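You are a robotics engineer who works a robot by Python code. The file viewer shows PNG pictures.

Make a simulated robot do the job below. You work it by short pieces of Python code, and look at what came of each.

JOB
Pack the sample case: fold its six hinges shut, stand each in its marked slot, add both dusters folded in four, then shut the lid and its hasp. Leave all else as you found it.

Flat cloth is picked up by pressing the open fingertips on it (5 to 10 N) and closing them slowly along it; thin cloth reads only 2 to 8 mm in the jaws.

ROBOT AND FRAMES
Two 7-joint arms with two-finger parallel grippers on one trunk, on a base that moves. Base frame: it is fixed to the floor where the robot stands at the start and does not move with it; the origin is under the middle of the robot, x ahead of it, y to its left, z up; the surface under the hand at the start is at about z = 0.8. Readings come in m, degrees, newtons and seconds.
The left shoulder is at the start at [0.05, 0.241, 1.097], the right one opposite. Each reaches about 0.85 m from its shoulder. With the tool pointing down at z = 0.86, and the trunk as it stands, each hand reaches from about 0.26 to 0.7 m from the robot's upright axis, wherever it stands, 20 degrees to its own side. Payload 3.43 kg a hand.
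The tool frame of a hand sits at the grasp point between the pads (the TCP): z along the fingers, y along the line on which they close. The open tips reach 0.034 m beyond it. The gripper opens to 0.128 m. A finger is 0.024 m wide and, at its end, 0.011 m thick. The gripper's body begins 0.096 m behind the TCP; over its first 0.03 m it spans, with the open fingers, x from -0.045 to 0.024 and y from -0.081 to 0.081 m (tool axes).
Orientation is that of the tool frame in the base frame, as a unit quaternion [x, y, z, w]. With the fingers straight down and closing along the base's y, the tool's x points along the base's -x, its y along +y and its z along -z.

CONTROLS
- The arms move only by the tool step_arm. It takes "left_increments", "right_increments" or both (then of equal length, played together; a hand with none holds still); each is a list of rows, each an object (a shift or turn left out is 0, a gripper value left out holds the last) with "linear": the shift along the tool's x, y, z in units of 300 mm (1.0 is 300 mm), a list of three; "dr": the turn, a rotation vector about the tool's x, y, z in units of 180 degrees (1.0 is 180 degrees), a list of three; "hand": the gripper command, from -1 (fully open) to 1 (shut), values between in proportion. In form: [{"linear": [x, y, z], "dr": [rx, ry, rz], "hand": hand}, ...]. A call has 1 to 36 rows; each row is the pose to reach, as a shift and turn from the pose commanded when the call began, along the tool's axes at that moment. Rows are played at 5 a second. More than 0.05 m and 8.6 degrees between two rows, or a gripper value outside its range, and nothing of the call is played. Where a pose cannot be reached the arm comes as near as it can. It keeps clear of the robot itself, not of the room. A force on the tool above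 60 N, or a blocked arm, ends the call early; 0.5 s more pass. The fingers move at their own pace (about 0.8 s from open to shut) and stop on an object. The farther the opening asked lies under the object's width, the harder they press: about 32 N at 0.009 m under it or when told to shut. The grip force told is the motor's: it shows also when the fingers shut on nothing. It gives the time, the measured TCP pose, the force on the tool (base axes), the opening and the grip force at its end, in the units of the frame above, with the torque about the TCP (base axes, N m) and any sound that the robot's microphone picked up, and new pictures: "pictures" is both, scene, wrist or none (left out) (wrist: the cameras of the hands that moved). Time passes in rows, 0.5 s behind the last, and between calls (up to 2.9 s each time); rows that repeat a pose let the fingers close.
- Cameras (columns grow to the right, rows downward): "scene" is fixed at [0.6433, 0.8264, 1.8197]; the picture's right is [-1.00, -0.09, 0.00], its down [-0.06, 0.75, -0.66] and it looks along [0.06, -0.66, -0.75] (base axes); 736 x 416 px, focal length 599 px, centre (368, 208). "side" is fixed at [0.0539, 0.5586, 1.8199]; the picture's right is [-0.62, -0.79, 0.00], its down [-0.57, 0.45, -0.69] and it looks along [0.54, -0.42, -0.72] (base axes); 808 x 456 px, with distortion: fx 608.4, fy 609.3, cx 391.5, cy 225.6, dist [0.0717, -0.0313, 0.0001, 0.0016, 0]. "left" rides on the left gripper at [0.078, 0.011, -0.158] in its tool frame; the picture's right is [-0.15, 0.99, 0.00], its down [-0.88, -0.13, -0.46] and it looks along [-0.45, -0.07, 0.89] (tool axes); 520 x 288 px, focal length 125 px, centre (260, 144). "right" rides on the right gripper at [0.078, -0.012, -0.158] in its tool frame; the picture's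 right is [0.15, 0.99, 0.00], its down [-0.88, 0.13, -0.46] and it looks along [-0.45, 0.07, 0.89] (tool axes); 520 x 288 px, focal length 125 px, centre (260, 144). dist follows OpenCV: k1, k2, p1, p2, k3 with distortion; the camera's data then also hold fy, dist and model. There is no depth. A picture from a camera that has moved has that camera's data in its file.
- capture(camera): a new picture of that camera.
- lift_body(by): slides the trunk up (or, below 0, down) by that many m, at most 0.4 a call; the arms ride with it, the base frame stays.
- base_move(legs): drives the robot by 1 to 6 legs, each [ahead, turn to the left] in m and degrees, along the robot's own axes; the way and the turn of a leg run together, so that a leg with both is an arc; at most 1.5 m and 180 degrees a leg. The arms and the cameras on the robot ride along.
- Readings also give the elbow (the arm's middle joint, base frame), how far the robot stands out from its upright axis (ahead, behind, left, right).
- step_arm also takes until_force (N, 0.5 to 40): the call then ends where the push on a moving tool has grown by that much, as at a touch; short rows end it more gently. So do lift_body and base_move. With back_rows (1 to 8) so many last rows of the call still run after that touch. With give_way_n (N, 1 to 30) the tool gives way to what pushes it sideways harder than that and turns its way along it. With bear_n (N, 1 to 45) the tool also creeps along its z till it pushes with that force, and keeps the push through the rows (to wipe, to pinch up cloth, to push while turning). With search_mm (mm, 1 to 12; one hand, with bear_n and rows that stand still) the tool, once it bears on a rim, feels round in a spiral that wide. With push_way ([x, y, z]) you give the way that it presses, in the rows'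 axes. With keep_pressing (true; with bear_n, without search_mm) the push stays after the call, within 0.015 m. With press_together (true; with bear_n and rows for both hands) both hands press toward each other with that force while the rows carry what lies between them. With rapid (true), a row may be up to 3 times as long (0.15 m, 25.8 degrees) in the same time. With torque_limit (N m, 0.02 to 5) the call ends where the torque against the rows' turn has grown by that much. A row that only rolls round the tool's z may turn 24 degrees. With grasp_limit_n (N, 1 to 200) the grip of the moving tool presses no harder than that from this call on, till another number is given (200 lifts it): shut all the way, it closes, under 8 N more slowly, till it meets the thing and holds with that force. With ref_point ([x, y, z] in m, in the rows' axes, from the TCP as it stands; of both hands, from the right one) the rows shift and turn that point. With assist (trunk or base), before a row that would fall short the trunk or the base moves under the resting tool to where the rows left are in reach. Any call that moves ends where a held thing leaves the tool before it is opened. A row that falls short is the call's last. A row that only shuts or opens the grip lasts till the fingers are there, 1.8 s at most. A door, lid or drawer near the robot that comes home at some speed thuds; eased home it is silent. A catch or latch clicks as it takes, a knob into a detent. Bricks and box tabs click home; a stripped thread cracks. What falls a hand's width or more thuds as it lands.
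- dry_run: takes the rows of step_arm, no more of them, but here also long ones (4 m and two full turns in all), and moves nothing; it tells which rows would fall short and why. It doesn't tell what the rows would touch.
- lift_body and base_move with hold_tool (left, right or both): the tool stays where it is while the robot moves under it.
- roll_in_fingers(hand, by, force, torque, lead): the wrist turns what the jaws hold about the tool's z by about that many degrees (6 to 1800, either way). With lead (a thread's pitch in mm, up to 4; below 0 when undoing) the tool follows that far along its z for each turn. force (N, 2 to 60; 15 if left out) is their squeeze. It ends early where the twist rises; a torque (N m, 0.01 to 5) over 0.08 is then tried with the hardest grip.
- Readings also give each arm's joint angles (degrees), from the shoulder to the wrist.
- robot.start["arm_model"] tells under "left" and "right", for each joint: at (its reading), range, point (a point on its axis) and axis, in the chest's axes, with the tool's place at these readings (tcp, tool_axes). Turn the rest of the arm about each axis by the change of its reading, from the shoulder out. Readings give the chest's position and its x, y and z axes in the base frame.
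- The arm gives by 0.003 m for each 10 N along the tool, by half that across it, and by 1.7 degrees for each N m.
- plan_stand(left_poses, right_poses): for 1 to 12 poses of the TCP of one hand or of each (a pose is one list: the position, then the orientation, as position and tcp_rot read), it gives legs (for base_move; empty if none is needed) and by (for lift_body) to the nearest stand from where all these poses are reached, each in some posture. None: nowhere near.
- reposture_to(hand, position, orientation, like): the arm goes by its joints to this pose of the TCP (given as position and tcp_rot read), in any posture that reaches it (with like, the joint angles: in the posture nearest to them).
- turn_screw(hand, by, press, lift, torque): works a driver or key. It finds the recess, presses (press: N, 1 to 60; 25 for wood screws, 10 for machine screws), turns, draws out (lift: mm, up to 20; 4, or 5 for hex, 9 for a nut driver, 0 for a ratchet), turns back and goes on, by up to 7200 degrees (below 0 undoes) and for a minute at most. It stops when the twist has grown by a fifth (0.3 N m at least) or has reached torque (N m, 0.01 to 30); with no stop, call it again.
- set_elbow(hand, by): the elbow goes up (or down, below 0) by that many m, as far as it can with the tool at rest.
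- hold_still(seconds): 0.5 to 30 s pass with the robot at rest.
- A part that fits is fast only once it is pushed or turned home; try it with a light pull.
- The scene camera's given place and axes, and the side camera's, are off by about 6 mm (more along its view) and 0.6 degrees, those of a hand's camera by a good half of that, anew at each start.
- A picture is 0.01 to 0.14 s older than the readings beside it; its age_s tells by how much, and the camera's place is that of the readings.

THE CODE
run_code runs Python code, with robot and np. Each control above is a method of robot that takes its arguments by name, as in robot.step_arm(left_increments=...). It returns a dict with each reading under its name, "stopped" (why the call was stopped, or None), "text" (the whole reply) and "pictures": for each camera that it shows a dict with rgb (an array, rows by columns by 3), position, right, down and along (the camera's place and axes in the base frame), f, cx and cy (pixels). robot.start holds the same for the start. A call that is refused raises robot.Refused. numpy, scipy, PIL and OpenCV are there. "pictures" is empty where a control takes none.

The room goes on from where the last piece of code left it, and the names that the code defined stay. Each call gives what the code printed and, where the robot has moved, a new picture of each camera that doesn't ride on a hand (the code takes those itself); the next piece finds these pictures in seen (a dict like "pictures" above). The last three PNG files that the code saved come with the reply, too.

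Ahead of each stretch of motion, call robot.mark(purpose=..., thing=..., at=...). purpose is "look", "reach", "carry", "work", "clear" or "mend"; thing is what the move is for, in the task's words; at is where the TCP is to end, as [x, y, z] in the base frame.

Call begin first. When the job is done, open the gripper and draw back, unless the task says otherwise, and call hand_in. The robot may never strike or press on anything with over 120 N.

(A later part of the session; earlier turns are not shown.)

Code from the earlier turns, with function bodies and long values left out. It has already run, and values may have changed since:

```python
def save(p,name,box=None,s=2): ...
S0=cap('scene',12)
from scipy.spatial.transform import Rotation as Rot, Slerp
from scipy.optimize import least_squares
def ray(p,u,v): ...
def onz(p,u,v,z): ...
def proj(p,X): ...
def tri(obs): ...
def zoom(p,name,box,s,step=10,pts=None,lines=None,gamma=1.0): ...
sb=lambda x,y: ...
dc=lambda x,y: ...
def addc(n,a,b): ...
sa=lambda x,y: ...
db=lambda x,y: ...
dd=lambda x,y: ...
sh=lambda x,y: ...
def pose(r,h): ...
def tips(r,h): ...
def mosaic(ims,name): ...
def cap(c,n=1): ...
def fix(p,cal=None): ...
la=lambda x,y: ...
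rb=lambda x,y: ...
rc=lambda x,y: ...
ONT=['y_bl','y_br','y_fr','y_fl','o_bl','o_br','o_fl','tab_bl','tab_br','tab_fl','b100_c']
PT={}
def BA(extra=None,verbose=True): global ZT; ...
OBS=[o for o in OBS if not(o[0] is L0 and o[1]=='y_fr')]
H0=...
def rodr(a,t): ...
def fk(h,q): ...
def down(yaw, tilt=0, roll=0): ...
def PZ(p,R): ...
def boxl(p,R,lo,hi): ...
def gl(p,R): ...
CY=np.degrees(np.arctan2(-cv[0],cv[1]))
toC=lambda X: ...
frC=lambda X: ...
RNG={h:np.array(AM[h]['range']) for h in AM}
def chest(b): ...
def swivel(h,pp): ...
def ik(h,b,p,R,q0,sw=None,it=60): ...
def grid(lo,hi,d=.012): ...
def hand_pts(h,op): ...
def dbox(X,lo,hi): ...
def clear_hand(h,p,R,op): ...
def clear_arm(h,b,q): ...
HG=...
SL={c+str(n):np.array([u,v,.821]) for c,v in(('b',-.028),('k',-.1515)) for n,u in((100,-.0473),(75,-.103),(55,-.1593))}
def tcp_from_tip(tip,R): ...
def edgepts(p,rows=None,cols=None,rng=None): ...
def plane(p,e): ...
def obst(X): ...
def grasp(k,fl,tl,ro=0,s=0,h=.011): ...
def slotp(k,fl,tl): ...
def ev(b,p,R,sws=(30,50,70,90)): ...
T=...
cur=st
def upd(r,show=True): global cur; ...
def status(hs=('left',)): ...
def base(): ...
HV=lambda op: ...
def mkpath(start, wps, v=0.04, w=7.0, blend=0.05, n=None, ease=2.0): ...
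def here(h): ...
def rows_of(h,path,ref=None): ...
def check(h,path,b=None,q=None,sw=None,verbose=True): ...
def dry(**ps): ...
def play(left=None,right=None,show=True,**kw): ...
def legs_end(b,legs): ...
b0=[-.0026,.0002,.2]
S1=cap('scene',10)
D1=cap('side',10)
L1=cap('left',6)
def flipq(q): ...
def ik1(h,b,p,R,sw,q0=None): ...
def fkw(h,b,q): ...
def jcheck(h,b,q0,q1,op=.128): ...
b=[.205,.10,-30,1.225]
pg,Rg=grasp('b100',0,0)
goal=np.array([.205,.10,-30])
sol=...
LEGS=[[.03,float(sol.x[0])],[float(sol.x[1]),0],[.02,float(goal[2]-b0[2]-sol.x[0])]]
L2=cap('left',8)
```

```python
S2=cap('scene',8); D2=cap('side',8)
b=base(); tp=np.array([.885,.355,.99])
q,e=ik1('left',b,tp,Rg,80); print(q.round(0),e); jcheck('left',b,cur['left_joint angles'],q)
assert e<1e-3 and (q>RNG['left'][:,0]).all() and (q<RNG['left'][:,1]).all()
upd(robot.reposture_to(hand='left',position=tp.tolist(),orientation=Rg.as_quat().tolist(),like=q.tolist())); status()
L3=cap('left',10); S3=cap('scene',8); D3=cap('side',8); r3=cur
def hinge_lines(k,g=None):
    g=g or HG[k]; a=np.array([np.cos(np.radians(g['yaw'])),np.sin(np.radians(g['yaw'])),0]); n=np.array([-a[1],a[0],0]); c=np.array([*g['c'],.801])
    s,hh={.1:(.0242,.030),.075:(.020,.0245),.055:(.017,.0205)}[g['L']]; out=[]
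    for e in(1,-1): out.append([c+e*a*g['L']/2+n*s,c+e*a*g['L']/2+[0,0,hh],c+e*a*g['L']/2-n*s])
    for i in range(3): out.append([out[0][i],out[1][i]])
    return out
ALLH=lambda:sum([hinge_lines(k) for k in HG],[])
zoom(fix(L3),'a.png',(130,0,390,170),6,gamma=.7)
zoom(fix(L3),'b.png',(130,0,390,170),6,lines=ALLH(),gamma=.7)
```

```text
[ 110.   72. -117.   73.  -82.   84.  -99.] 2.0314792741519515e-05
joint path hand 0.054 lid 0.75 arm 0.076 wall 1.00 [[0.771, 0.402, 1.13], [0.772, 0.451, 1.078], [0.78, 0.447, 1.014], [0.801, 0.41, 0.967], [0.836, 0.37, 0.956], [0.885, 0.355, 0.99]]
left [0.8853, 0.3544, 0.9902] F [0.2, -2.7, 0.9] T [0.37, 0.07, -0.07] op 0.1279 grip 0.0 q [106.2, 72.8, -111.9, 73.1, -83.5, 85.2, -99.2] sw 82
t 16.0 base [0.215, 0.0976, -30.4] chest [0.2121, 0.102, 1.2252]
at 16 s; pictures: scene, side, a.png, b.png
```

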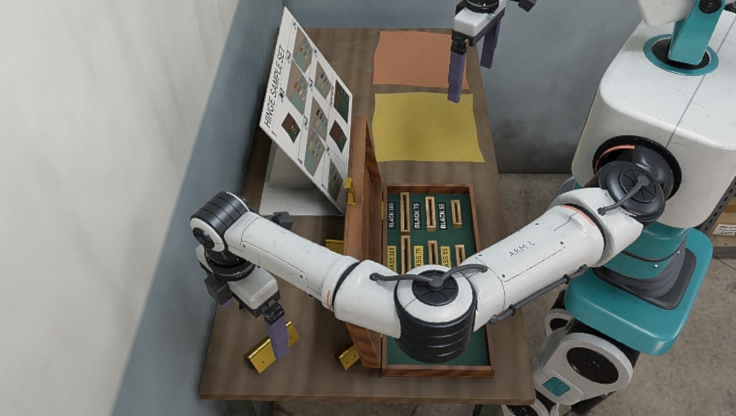

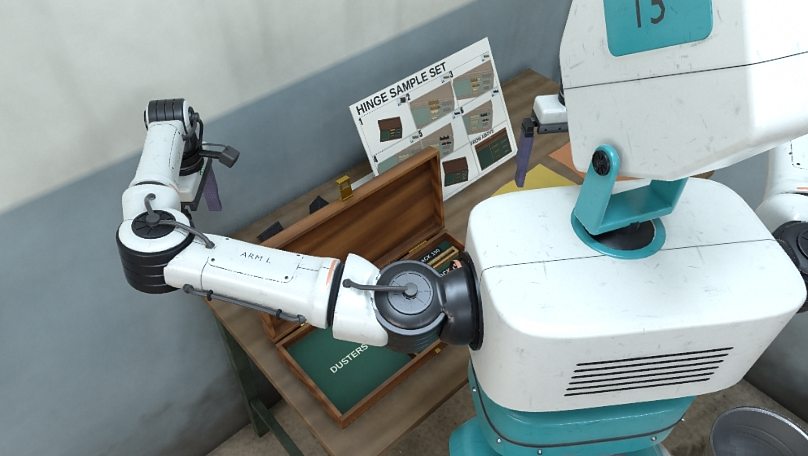

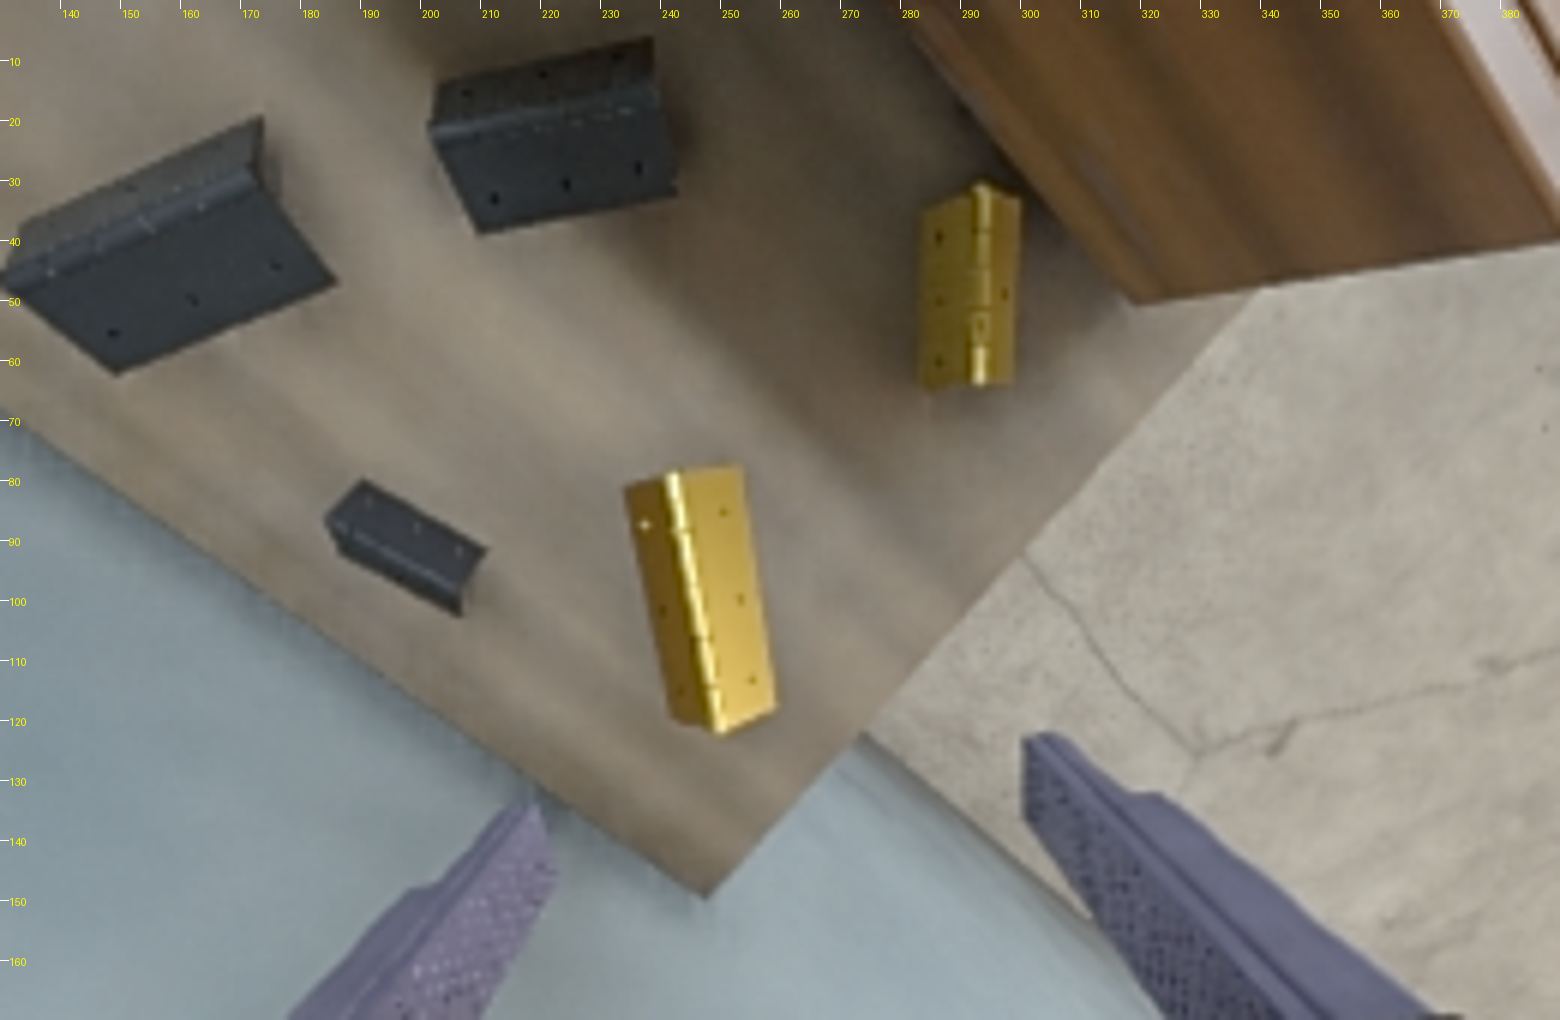

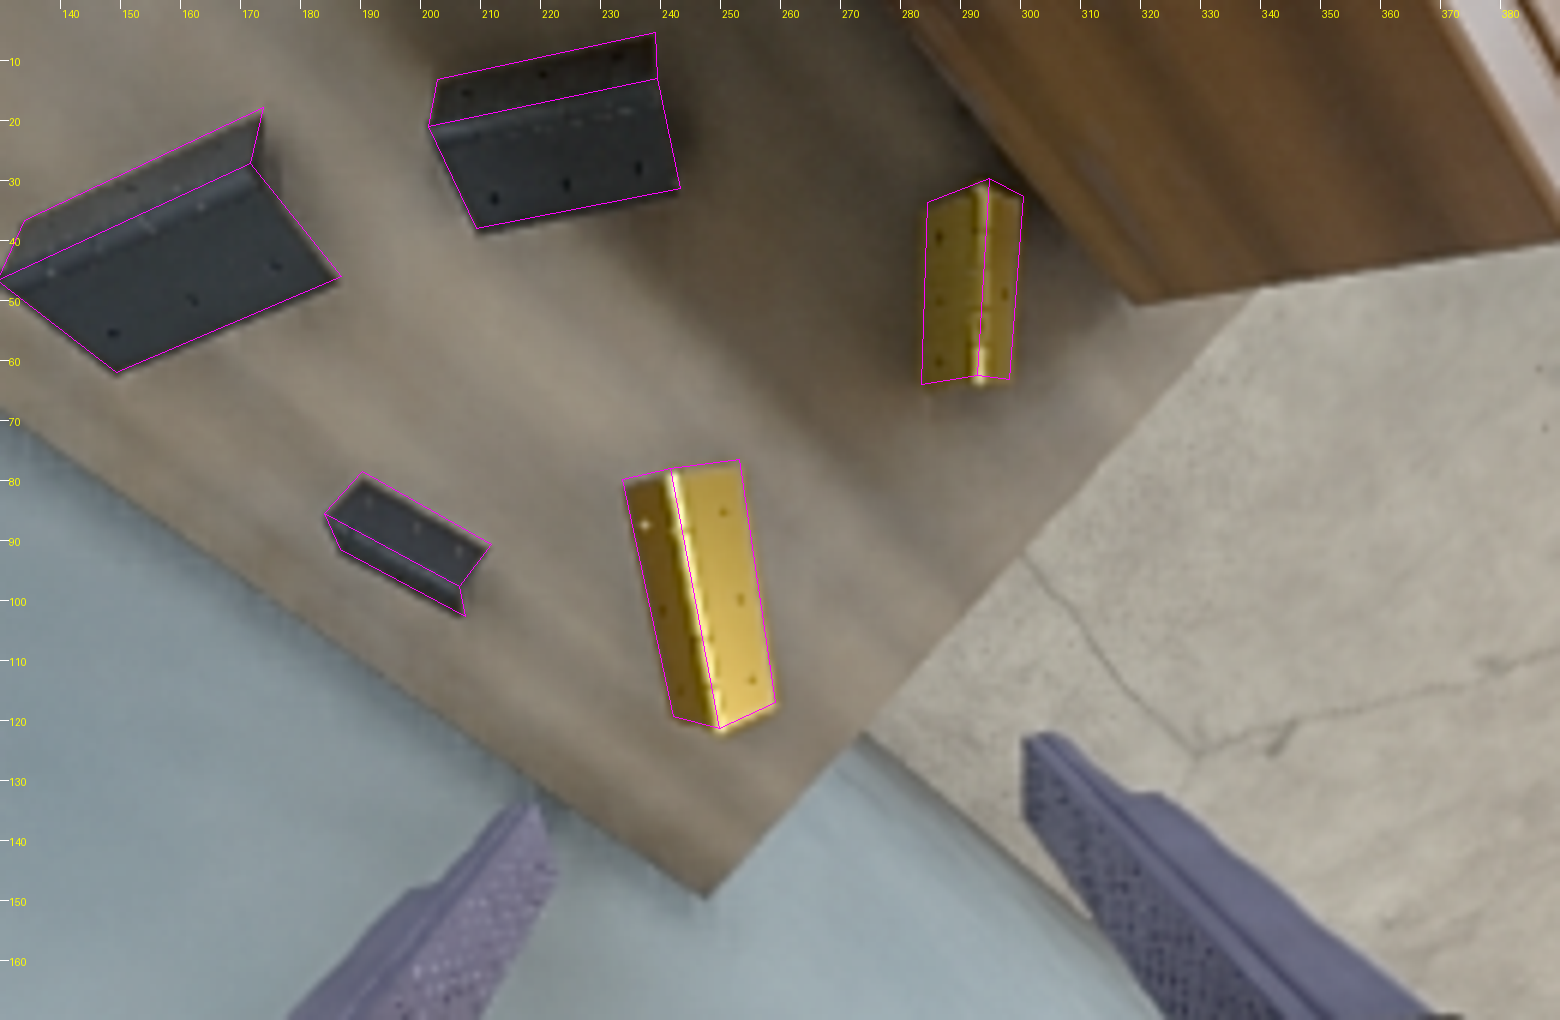

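```python
l3=lambda x,y:(130+x/6,y/6)
HL3={'k100':dict(n=[(116,377),(339,283)],f=[(22,225),(263,114)]),'k55':dict(n=[(341,552),(463,618)],f=[(363,478),(488,550)]),'k75':dict(n=[(477,235),(679,194)],f=[(437,84)]),
'b100':dict(n=[(743,465),(778,709)],f=[(623,487),(671,720)]),'b55':dict(n=[(1013,383)],f=[(920,390)])}
for k,d in HL3.items():
    for s in 'nf':
        for i,xy in enumerate(d[s]):
            nm='y_h%s%s%d'%(k,s,i); OBS+=[(L3,nm,*l3(*xy),.4),(S0,nm,*sh(*H0[k][s][i]),.4)]; ONT.append(nm)
OBS.append((L3,'tab_bl',*l3(706,900),.4))
OBS+=[(L2,'case_fl',990/3,41/3,.6),(L2,'y_hb100n1',688/3,351/3,.6),(L2,'y_hb100n0',677/3,264/3,.6),(L2,'y_hk100n1',540/3,184/3,.6),(L2,'y_hk100f1',519/3,132/3,.6),(L2,'y_hk100n0',456/3,202/3,.6)]
OBS+=[(L1,'y_hb100n1',268/3,231/3,.6),(L1,'tab_fl',693/3,158/3,.6),(L1,'case_fl',600/3,125/3,.8),(L1,'tab_bl',221/3,284/3,.8)]
d1=lambda x,y:(270+x/5,220+y/5)
OBS+=[(D1,'case_fl',*d1(358,1005),.5)]
BA()
Lf=fix(L3)
def hinge_from(pts4):
    P4=np.array(pts4)[:,:2]; c=P4.mean(0); a=(P4[1]-P4[0])+(P4[3]-P4[2]); return c,np.degrees(np.arctan2(a[1],a[0])),np.linalg.norm(a)/2,np.linalg.norm(P4[0]+P4[1]-P4[2]-P4[3])/2
for k in('k100','k55','b100'): print(k,hinge_from([PT['y_h'+k+s] for s in('n0','n1','f0','f1')]),HG[k])
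print('k75',hinge_from([PT['y_hk75n0'],PT['y_hk75n1'],PT['y_hk75f0'],onz(Lf,*l3(654,36),.801)]),HG['k75'])
print('b55',hinge_from([onz(Lf,*l3(1023,200),.801),PT['y_hb55n0'],onz(Lf,*l3(920,210),.801),PT['y_hb55f0']]),HG['b55'])
for n in ['case_bl','case_br','case_fl','case_fr','staple']: print(n,toC(PT[n]).round(4))
for k in('k100','k75','k55','b100','b75','b55'):
    print(k,[toC(PT[k+'_%d'%i]).round(4).tolist() for i in range(4) if k+'_%d'%i in PT])
```

```text
rms 0.5833047761598755 ZT 0.7996478960226081
scene [-10.5  -1.    0.6] [-0.42 -0.26  0.36]
side [-0.4  4.   3.2] [-0.17 -0.1  -0.27]
left [-0.7 -3.   1.7] [ 0.01 -0.09 -0.08]
right [-5.4  0.6  0.7] [ 0.09 -0.03  0.11]
res left k55_0 [1.4 0. ]
res right k75_2 [-0.2  1.2]
res left case_fl [1.6 0.1]
[('scene', array([-0.2, -0.7])), ('scene', array([0.2, 0.7])), ('scene', array([-0.4, -1.1])), ('side', array([ 0.7, -1. ])), ('side', array([-0.3,  0.3])), ('left', array([ 1.2, -0.3])), ('left', array([-0.1, -0. ])), ('right', array([ 0.5, -0.7])), ('right', array([-0.5, -0. ]))]
k100 (array([0.92421483, 0.08895201]), np.float64(150.45599857309412), np.float64(0.09984338445191555), np.float64(0.04819860192198557)) {'c': [0.9226, 0.0884], 'yaw': -29.4, 'L': 0.1}
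k55 (array([0.95477622, 0.20311276]), np.float64(103.52208852836918), np.float64(0.053909191277531555), np.float64(0.03347571034360263)) {'c': [0.953, 0.2025], 'yaw': -76.5, 'L': 0.055}
b100 (array([0.88597759, 0.30651736]), np.float64(51.38324894879982), np.float64(0.09990756583803156), np.float64(0.04959460718623539)) {'c': [0.8847, 0.305], 'yaw': 51.5, 'L': 0.1}
k75 (array([0.80412614, 0.17115381]), np.float64(142.12281789798237), np.float64(0.0750287847555194), np.float64(0.040498025600425)) {'c': [0.803, 0.1705], 'yaw': -38.2, 'L': 0.075}
b55 (array([0.73680602, 0.30812595]), np.float64(47.84318827365125), np.float64(0.05503971574492636), np.float64(0.03595723872694685)) {'c': [0.7357, 0.3074], 'yaw': 46, 'L': 0.055}
case_bl [8.000e-04 2.243e-01 8.306e-01]
case_br [ 0.0011 -0.2236  0.8325]
case_fl [-0.1986  0.2242  0.8334]
case_fr [-0.1981 -0.2246  0.8331]
staple [-2.040e-01  1.000e-04  8.218e-01]
k100 [[-0.0365, -0.2083, 0.8211], [-0.0566, -0.2069, 0.8231], [-0.056, -0.094, 0.8211], [-0.0363, -0.0957, 0.8185]]
k75 [[-0.0924, -0.1974, 0.8196], [-0.1122, -0.1959, 0.8208], [-0.1119, -0.1063, 0.8221], [-0.0923, -0.1066, 0.8213]]
k55 [[-0.1495, -0.1877, 0.8203], [-0.1684, -0.1867, 0.8209], [-0.168, -0.1159, 0.822], [-0.15, -0.1167, 0.8219]]
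b100 [[-0.0367, -0.0847, 0.8189], [-0.0564, -0.0838, 0.821]]
b75 [[-0.0929, -0.0723, 0.8192], [-0.1122, -0.0707, 0.822]]
b55 [[-0.1493, -0.0626, 0.8191], [-0.1679, -0.0611, 0.8219], [-0.1682, 0.0075, 0.8214], [-0.1495, 0.0062, 0.8185]]
at 16 s; pictures: none, as the robot has not moved
```

```python
HG.update({'b100':dict(c=[.8859,.3064],yaw=51.4,L=.1),'b75':dict(c=[.776,.0705],yaw=-3,L=.075),'b55':dict(c=[.7368,.3081],yaw=47.5,L=.055),
    'k100':dict(c=[.9241,.0889],yaw=-29.5,L=.1),'k75':dict(c=[.8041,.1711],yaw=-38,L=.075),'k55':dict(c=[.9546,.2030],yaw=-76.5,L=.055)})
for k in SL: SL[k][0]+=.0006
pg,Rg=grasp('b100',0,0,h=.012)
robot.mark(purpose='reach',thing='brass 100 hinge',at=pg.tolist())
path=mkpath(here('left'),[(pg+[0,0,.06],Rg,.06),(pg,Rg,.05)],v=.03)
check('left',path); play(left=path); status()
La=cap('left',4); Sa=cap('scene',4)
robot.mark(purpose='work',thing='brass 100 hinge',at=(pg+[0,0,.002]).tolist())
path=[(pg+[0,0,dz],Rg,op) for dz,op in[(0,.038),(0,.028),(.001,.02),(.002,.012),(.0025,0),(.0025,0),(.0025,0)]]
play(left=path); status()
Lb=cap('left',6); Sb=cap('scene',6)
mosaic([zoom(fix(La),None,(210,70,310,170),7,gamma=.8),zoom(fix(Lb),None,(210,70,310,170),7,gamma=.8)],'a.png')
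mosaic([zoom(fix(Sa),None,(230,300,320,390),8,gamma=.8),zoom(fix(Sb),None,(230,300,320,390),8,gamma=.8)],'b.png')
```

```text
left n 8 hand 0.054 lid @5 | arm 0.073 lid @7 | joint 31 j6 @0 | err 0.0001 q [  88.   62. -116.   67.  -80.   64.  -96.] sw 67
["left joints allow a turn about the tool's z of: [70.0, -270.0]"]
left [0.8854, 0.3066, 0.8459] F [0.1, -1.5, 2.0] T [0.26, 0.05, 0.02] op 0.0507 grip 0.1 q [88.0, 62.4, -116.3, 67.7, -79.8, 64.0, -95.4] sw 66
t 18.1 base [0.215, 0.0976, -30.4] chest [0.2122, 0.1019, 1.2251]
["left joints allow a turn about the tool's z of: [70.0, -270.0]"]
left [0.886, 0.3067, 0.8477] F [-0.6, -1.4, 0.2] T [0.2, -0.08, -0.13] op 0.007 grip 17.4 q [88.0, 62.6, -115.9, 67.3, -79.2, 64.3, -96.2] sw 67
t 24.9 base [0.215, 0.0976, -30.4] chest [0.2124, 0.102, 1.2252]
at 25 s; pictures: scene, side, a.png, b.png
```

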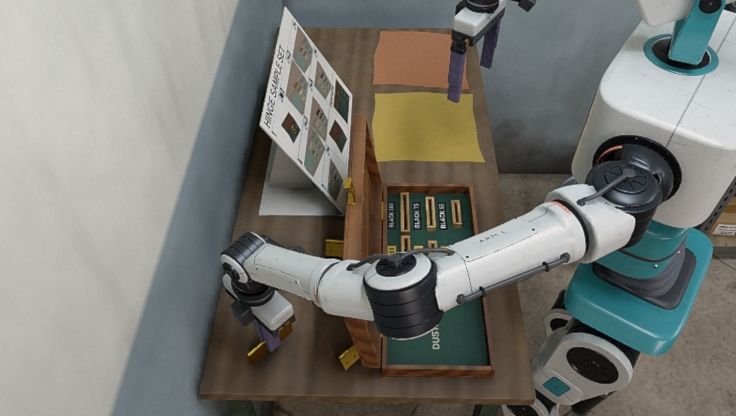

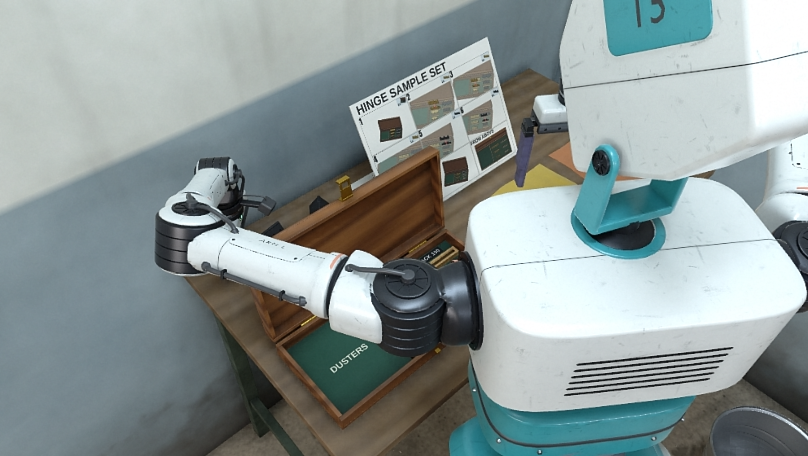

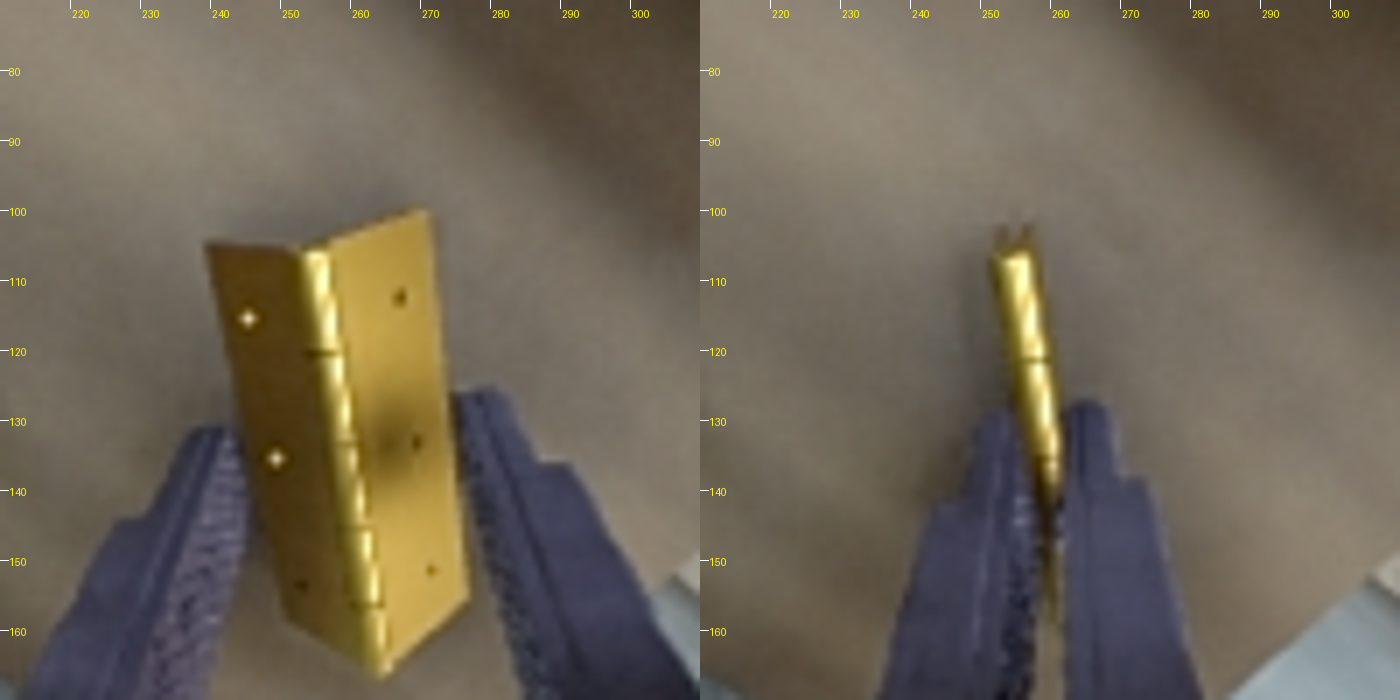

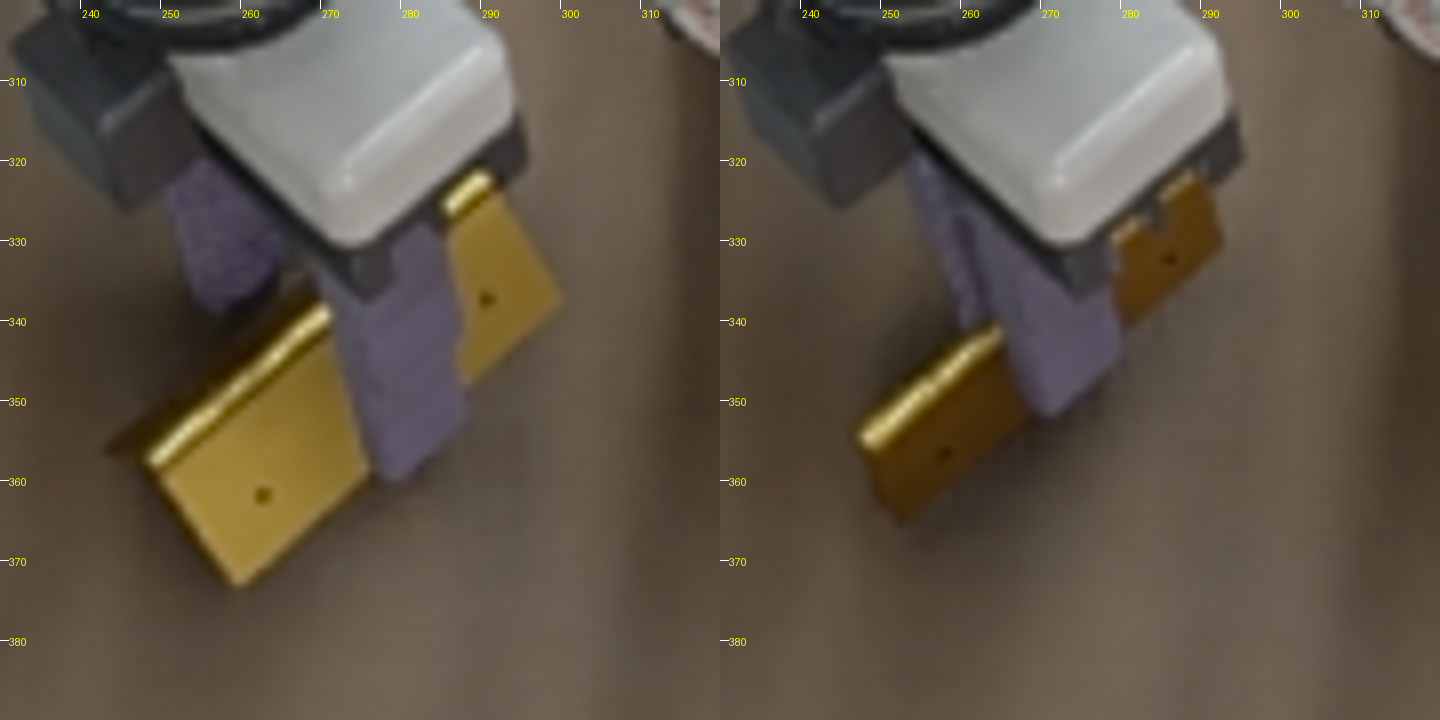

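```python
HELD={'left':None,'right':None}
_hp=hand_pts
def hand_pts(h,op):
    G=_hp(h,op)
    return G if HELD[h] is None else np.vstack([G,HELD[h]])
def held_frame(k,zb=.8):
    # hinge frame in the tool: origin = middle of the bottom edge, x along the hinge
    p,R=pose(cur,'left'); g=HG[k]; y=R.apply([0,1,0]); a=np.cross(y,[0,0,1]); a/=np.linalg.norm(a)
    if a@R.apply([1,0,0])<0: a=-a
    a_t=R.inv().apply(a); a_t[1]=0; a_t/=np.linalg.norm(a_t)
    o=R.inv().apply(np.array([*g['c'],zb])-p); o[1]=0
    dn=np.cross(a_t,[0,1,0])
    return o,a_t,dn
def hold(k,o,a,dn):
    L=HG[k]['L']; HELD['left']=np.array([o+a*s-dn*t+[0,y,0] for s in np.linspace(-L/2,L/2,9) for t in(0,.03) for y in(-.004,.004)])
def slot_pose(k,o,a,dn,zb,du=0,dv=0):
    # tool pose that puts the hinge's bottom middle at the slot's middle, at height zb
    Mt=np.array([a,[0,1,0],dn]).T; Mw=down(CY+90).as_matrix()
    R=Rot.from_matrix(Mw@Mt.T); X=frC(SL[k]+[du,dv,0]); X[2]=zb
    return X-R.apply(o),R
hf=held_frame('b100'); print(hf); hold('b100',*hf)
ps,Rs=slot_pose('b100',*hf,.833); print(ps)
p0,R0_=pose(cur,'left')
path=mkpath(here('left'),[(p0+[0,0,.10],R0_,None),([.84,.26,1.125],down(68),None),([.63,.19,1.125],Rs,None),(ps+[-.02,0,.09],Rs,None),(ps,Rs,None)],blend=.08)
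check('left',path); dry(left=path)
```

```text
(array([8.33492612e-05, 0.00000000e+00, 4.77008576e-02]), array([0.99999   , 0.        , 0.00447315]), array([-0.00447315,  0.        ,  0.99999   ]))
[0.64484173 0.09320361 0.88070001]
left n 22 hand 0.015 lid @21 | arm 0.046 hasp @21 | joint 12 j6 @10 | err 0.0001 q [  97.   48. -120.  118.  -98.   66.   14.] sw 72
dry: every row is in reach
at 25 s; pictures: scene, side
```

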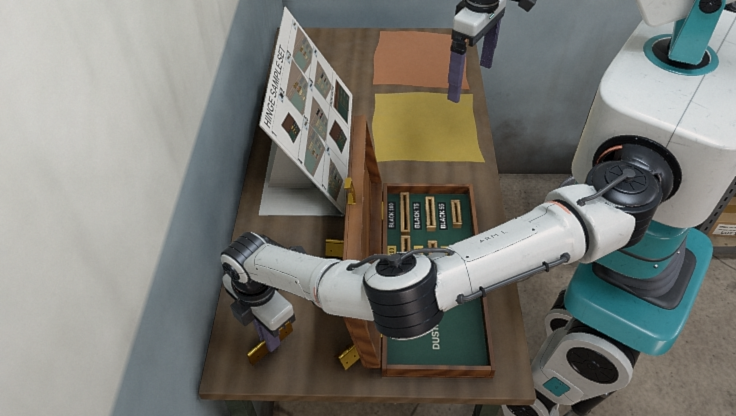

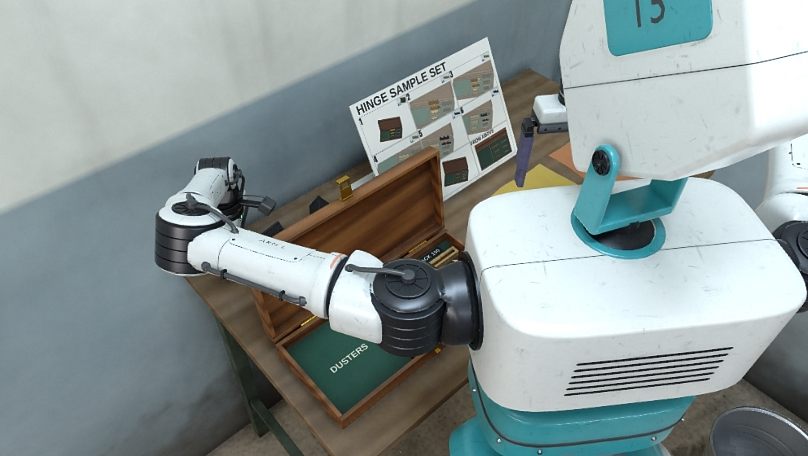

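```python
robot.mark(purpose='carry',thing='brass 100 hinge',at=(ps-[0,0,.026]).tolist())
path=mkpath(here('left'),[(p0+[0,0,.10],R0_,None),([.84,.26,1.13],down(68),None),([.62,.19,1.13],Rs,None),(ps+[-.025,0,.09],Rs,None),(ps,Rs,None)],blend=.08,v=.036,ease=3)
check('left',path); play(left=path); status()
L4=cap('left',10); S4=cap('scene',8); r4=cur
def slot_lines():
    out=[]
    for k,c in SL.items():
        L=int(k[1:])/1000+.014; out.append([frC(c+[su*.0095,sv*L/2,0]) for su,sv in[(1,1),(1,-1),(-1,-1),(-1,1),(1,1)]])
    return out
zoom(fix(L4),'a.png',(170,0,390,170),7,gamma=.8)
zoom(fix(L4),'b.png',(170,0,390,170),7,gamma=.8,lines=slot_lines())
zoom(fix(S4),'c.png',(370,180,480,300),8,gamma=.8)
```

```text
left n 26 hand 0.015 lid @25 | arm 0.046 hasp @25 | joint 11 j6 @12 | err 0.0000 q [  97.   48. -120.  118.  -98.   65.   14.] sw 72
["left joints allow a turn about the tool's z of: [180.0, -160.0]"]
left [0.6448, 0.0935, 0.881] F [0.2, 0.2, -0.6] T [-0.12, -0.05, -0.01] op 0.007 grip 17.6 q [96.9, 48.7, -119.6, 118.7, -98.2, 65.9, 13.7] sw 73
t 30.5 base [0.215, 0.0976, -30.4] chest [0.2123, 0.1019, 1.2235]
at 31 s; pictures: scene, side, a.png, b.png, c.png
```

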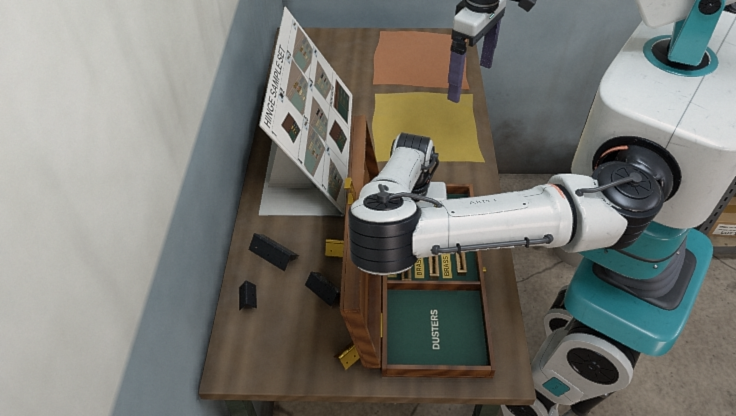

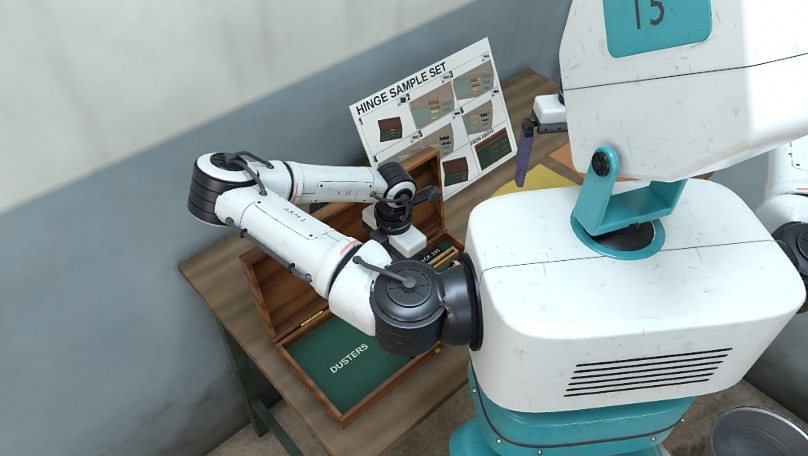

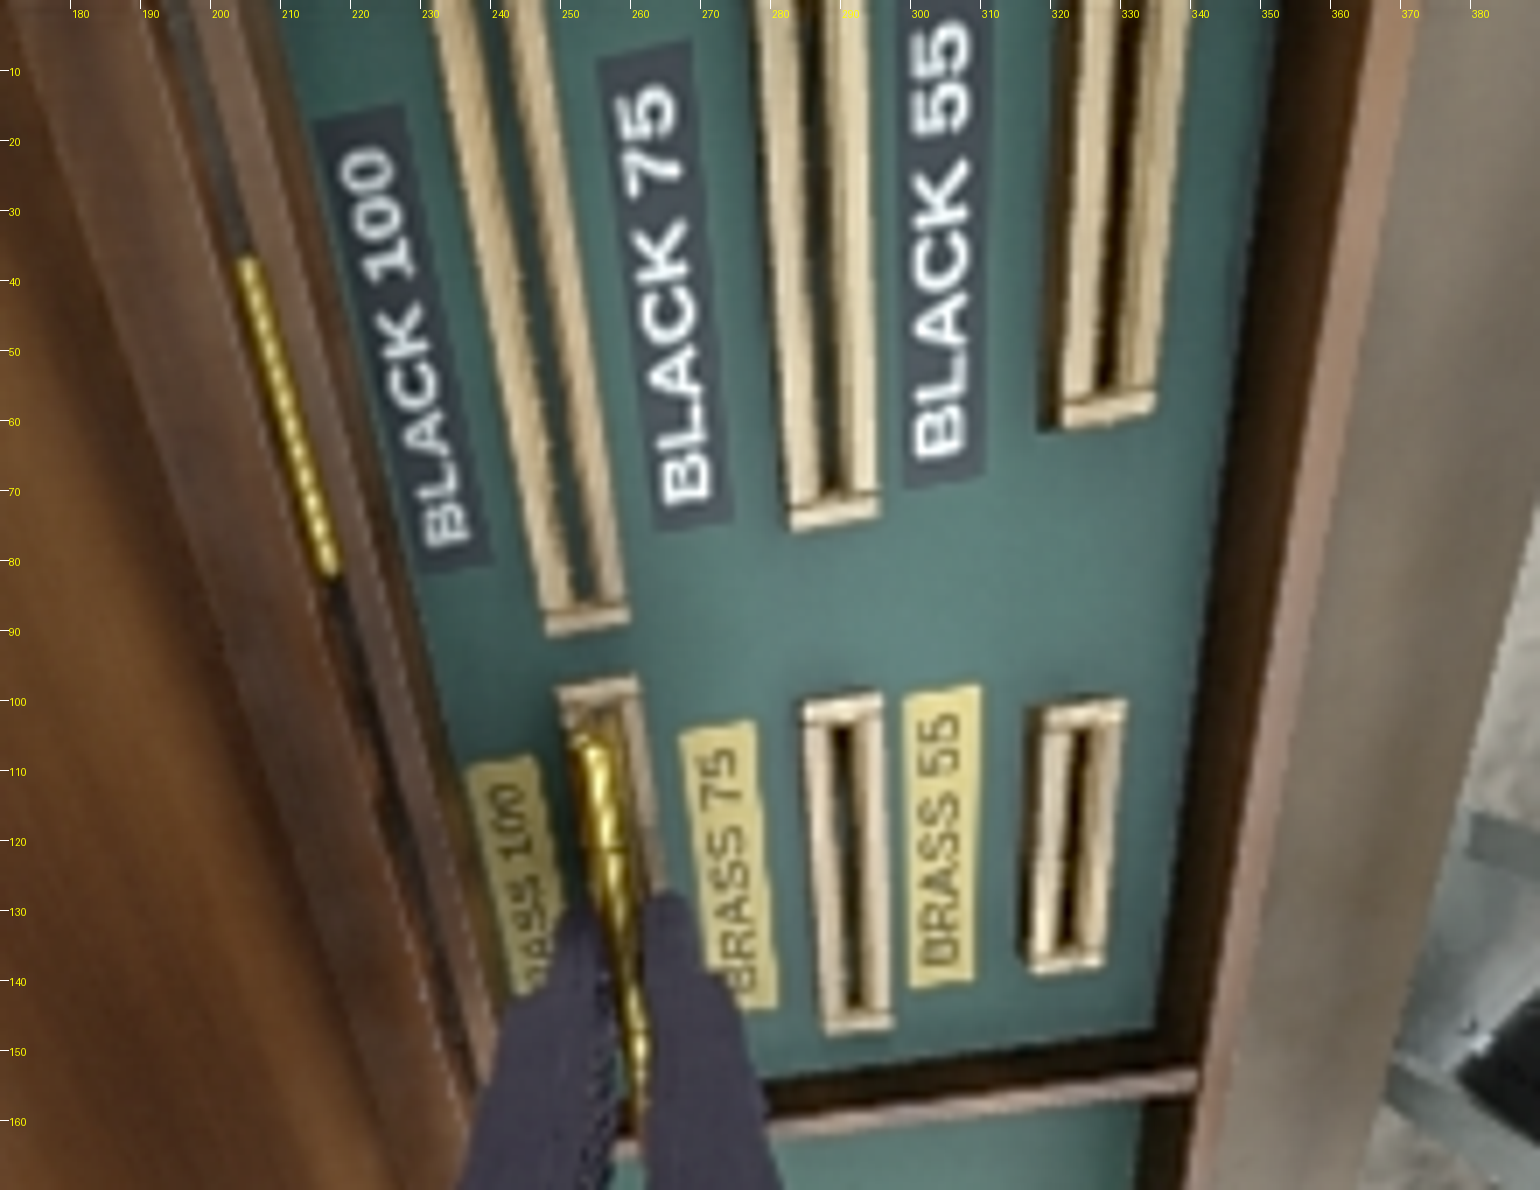

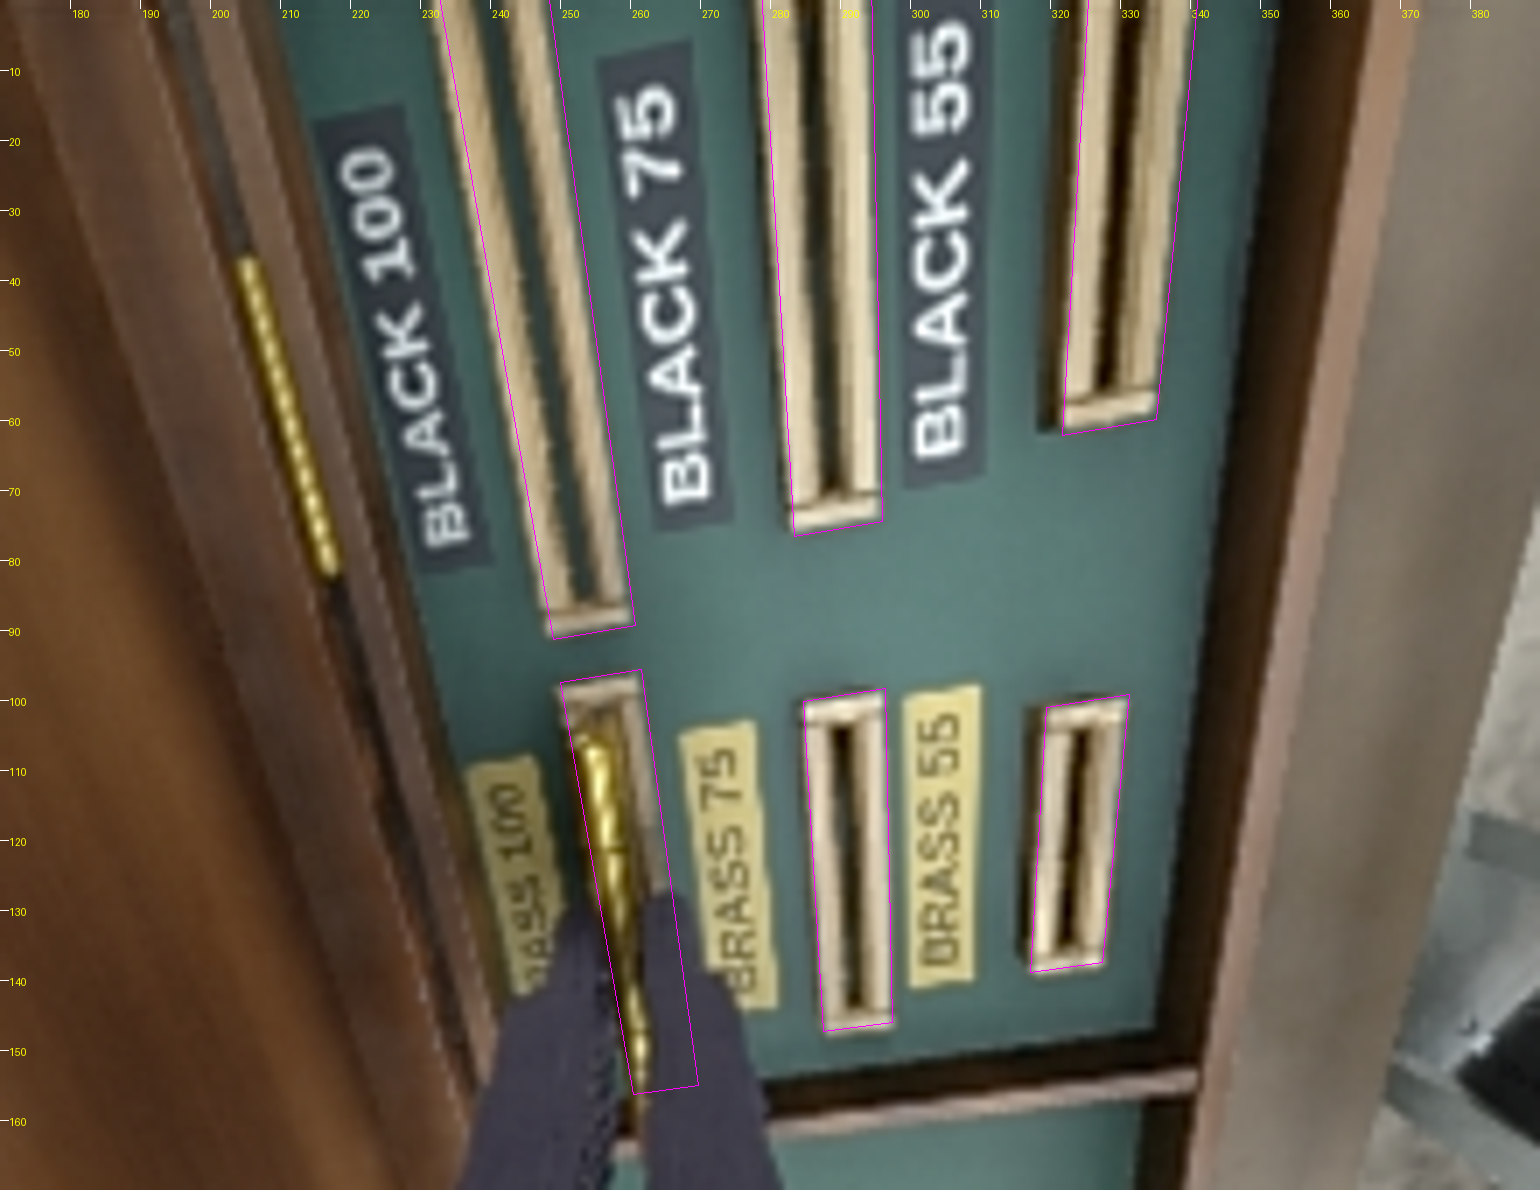

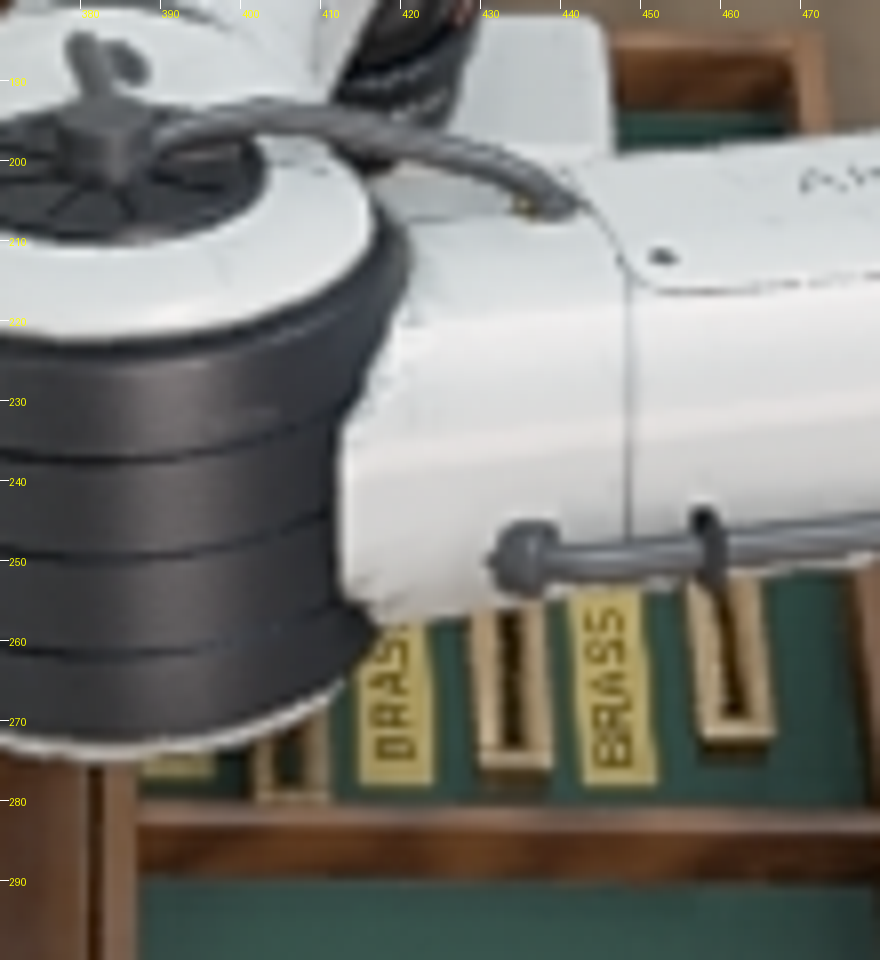

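```python
F4=fix(L4); p,R=pose(cur,'left'); o,a,dn=hf
print('pred bottom end',proj(F4,p+R.apply(o+a*.05)),'knuckle end',proj(F4,p+R.apply(o+a*.05-dn*.035)))
l4=lambda x,y:(170+x/7,y/7)
C4={'b100':[(555,686),(638,676)],'k100':[(546,637),(631,622)],'b75':[(801,700),(883,690),(824,1033),(894,1025)],'k75':[(790,532),(880,517)],'b55':[(1043,706),(1128,697),(1029,973),(1104,964)],'k55':[(1061,431),(1155,413)]}
for k,c in C4.items():
    Y=np.array([toC(onz(F4,*l4(*xy),.821)) for xy in c]); print(k,(Y-SL[k]).round(4)[:,:2].tolist())
ln=[[p+R.apply(o+a*s+[0,y,0]) for s,y in[(-.05,.004),(.05,.004),(.05,-.004),(-.05,-.004)]]]
mosaic([zoom(F4,None,(240,85,275,135),18,gamma=.7,step=5),zoom(F4,None,(240,85,275,135),18,gamma=.7,step=5,lines=ln)],'a.png')
```

```text
pred bottom end [[256.54849355 102.28360388]] knuckle end [[255.81338236 106.41736367]]
b100 [[0.011, -0.0566], [-0.0085, -0.0558]]
k100 [[0.011, 0.0563], [-0.0086, 0.0561]]
b75 [[0.0101, -0.0449], [-0.0089, -0.0442], [0.0094, 0.045], [-0.01, 0.0453]]
k75 [[0.0103, 0.0436], [-0.009, 0.0436]]
b55 [[0.0103, -0.035], [-0.0092, -0.0341], [0.0099, 0.0347], [-0.0099, 0.035]]
k55 [[0.0098, 0.0336], [-0.009, 0.0333]]
at 31 s; pictures: a.png
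```

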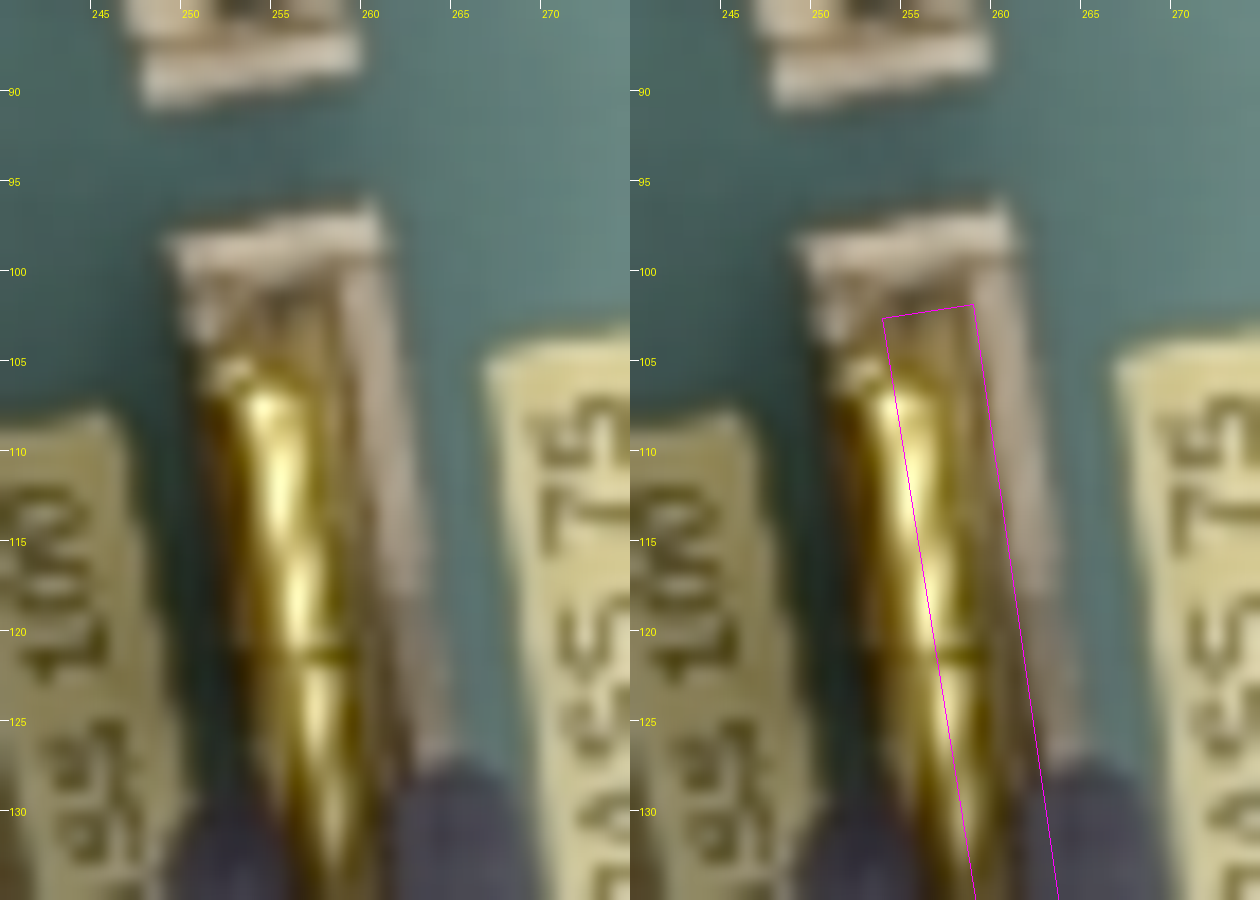

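```python
for k in SL: SL[k]+=[-.001,.0004,0]
pa,Rs=slot_pose('b100',*hf,.825); pb,_=slot_pose('b100',*hf,.8045)
path=mkpath(here('left'),[(pa,Rs,None),(pb,Rs,None)],v=.005,blend=.002,ease=0)
r=play(left=path,until_force=7); status()
p,R=pose(cur,'left'); print('bottom',toC(p+R.apply(hf[0]))-SL['b100']+[0,0,.821])
Lc=cap('left',6)
zoom(fix(Lc),'a.png',(210,70,310,170),9,gamma=.7)
```

```text
STOPPED: stopped in row 5 (left hand): the force on the tool changed by as much as was asked; the commanded pose now lies on the row's line, as far along as the tool got
["left joints allow a turn about the tool's z of: [180.0, -160.0]", "stopped in row 5 (left hand): the force on the tool changed by as much as was asked; the commanded pose now lies on the row's line, as far along as the tool got"]
left [0.6436, 0.0932, 0.8668] F [-0.3, 1.1, 1.4] T [-0.08, 0.03, 0.06] op 0.007 grip 17.4 q [94.8, 47.6, -120.0, 117.4, -99.8, 65.1, 14.8] sw 72
t 32.0 base [0.215, 0.0976, -30.4] chest [0.2121, 0.102, 1.2234]
bottom [-2.39523547e-04 -1.16433035e-04  8.19099142e-01]
at 32 s; pictures: scene, side, a.png
```

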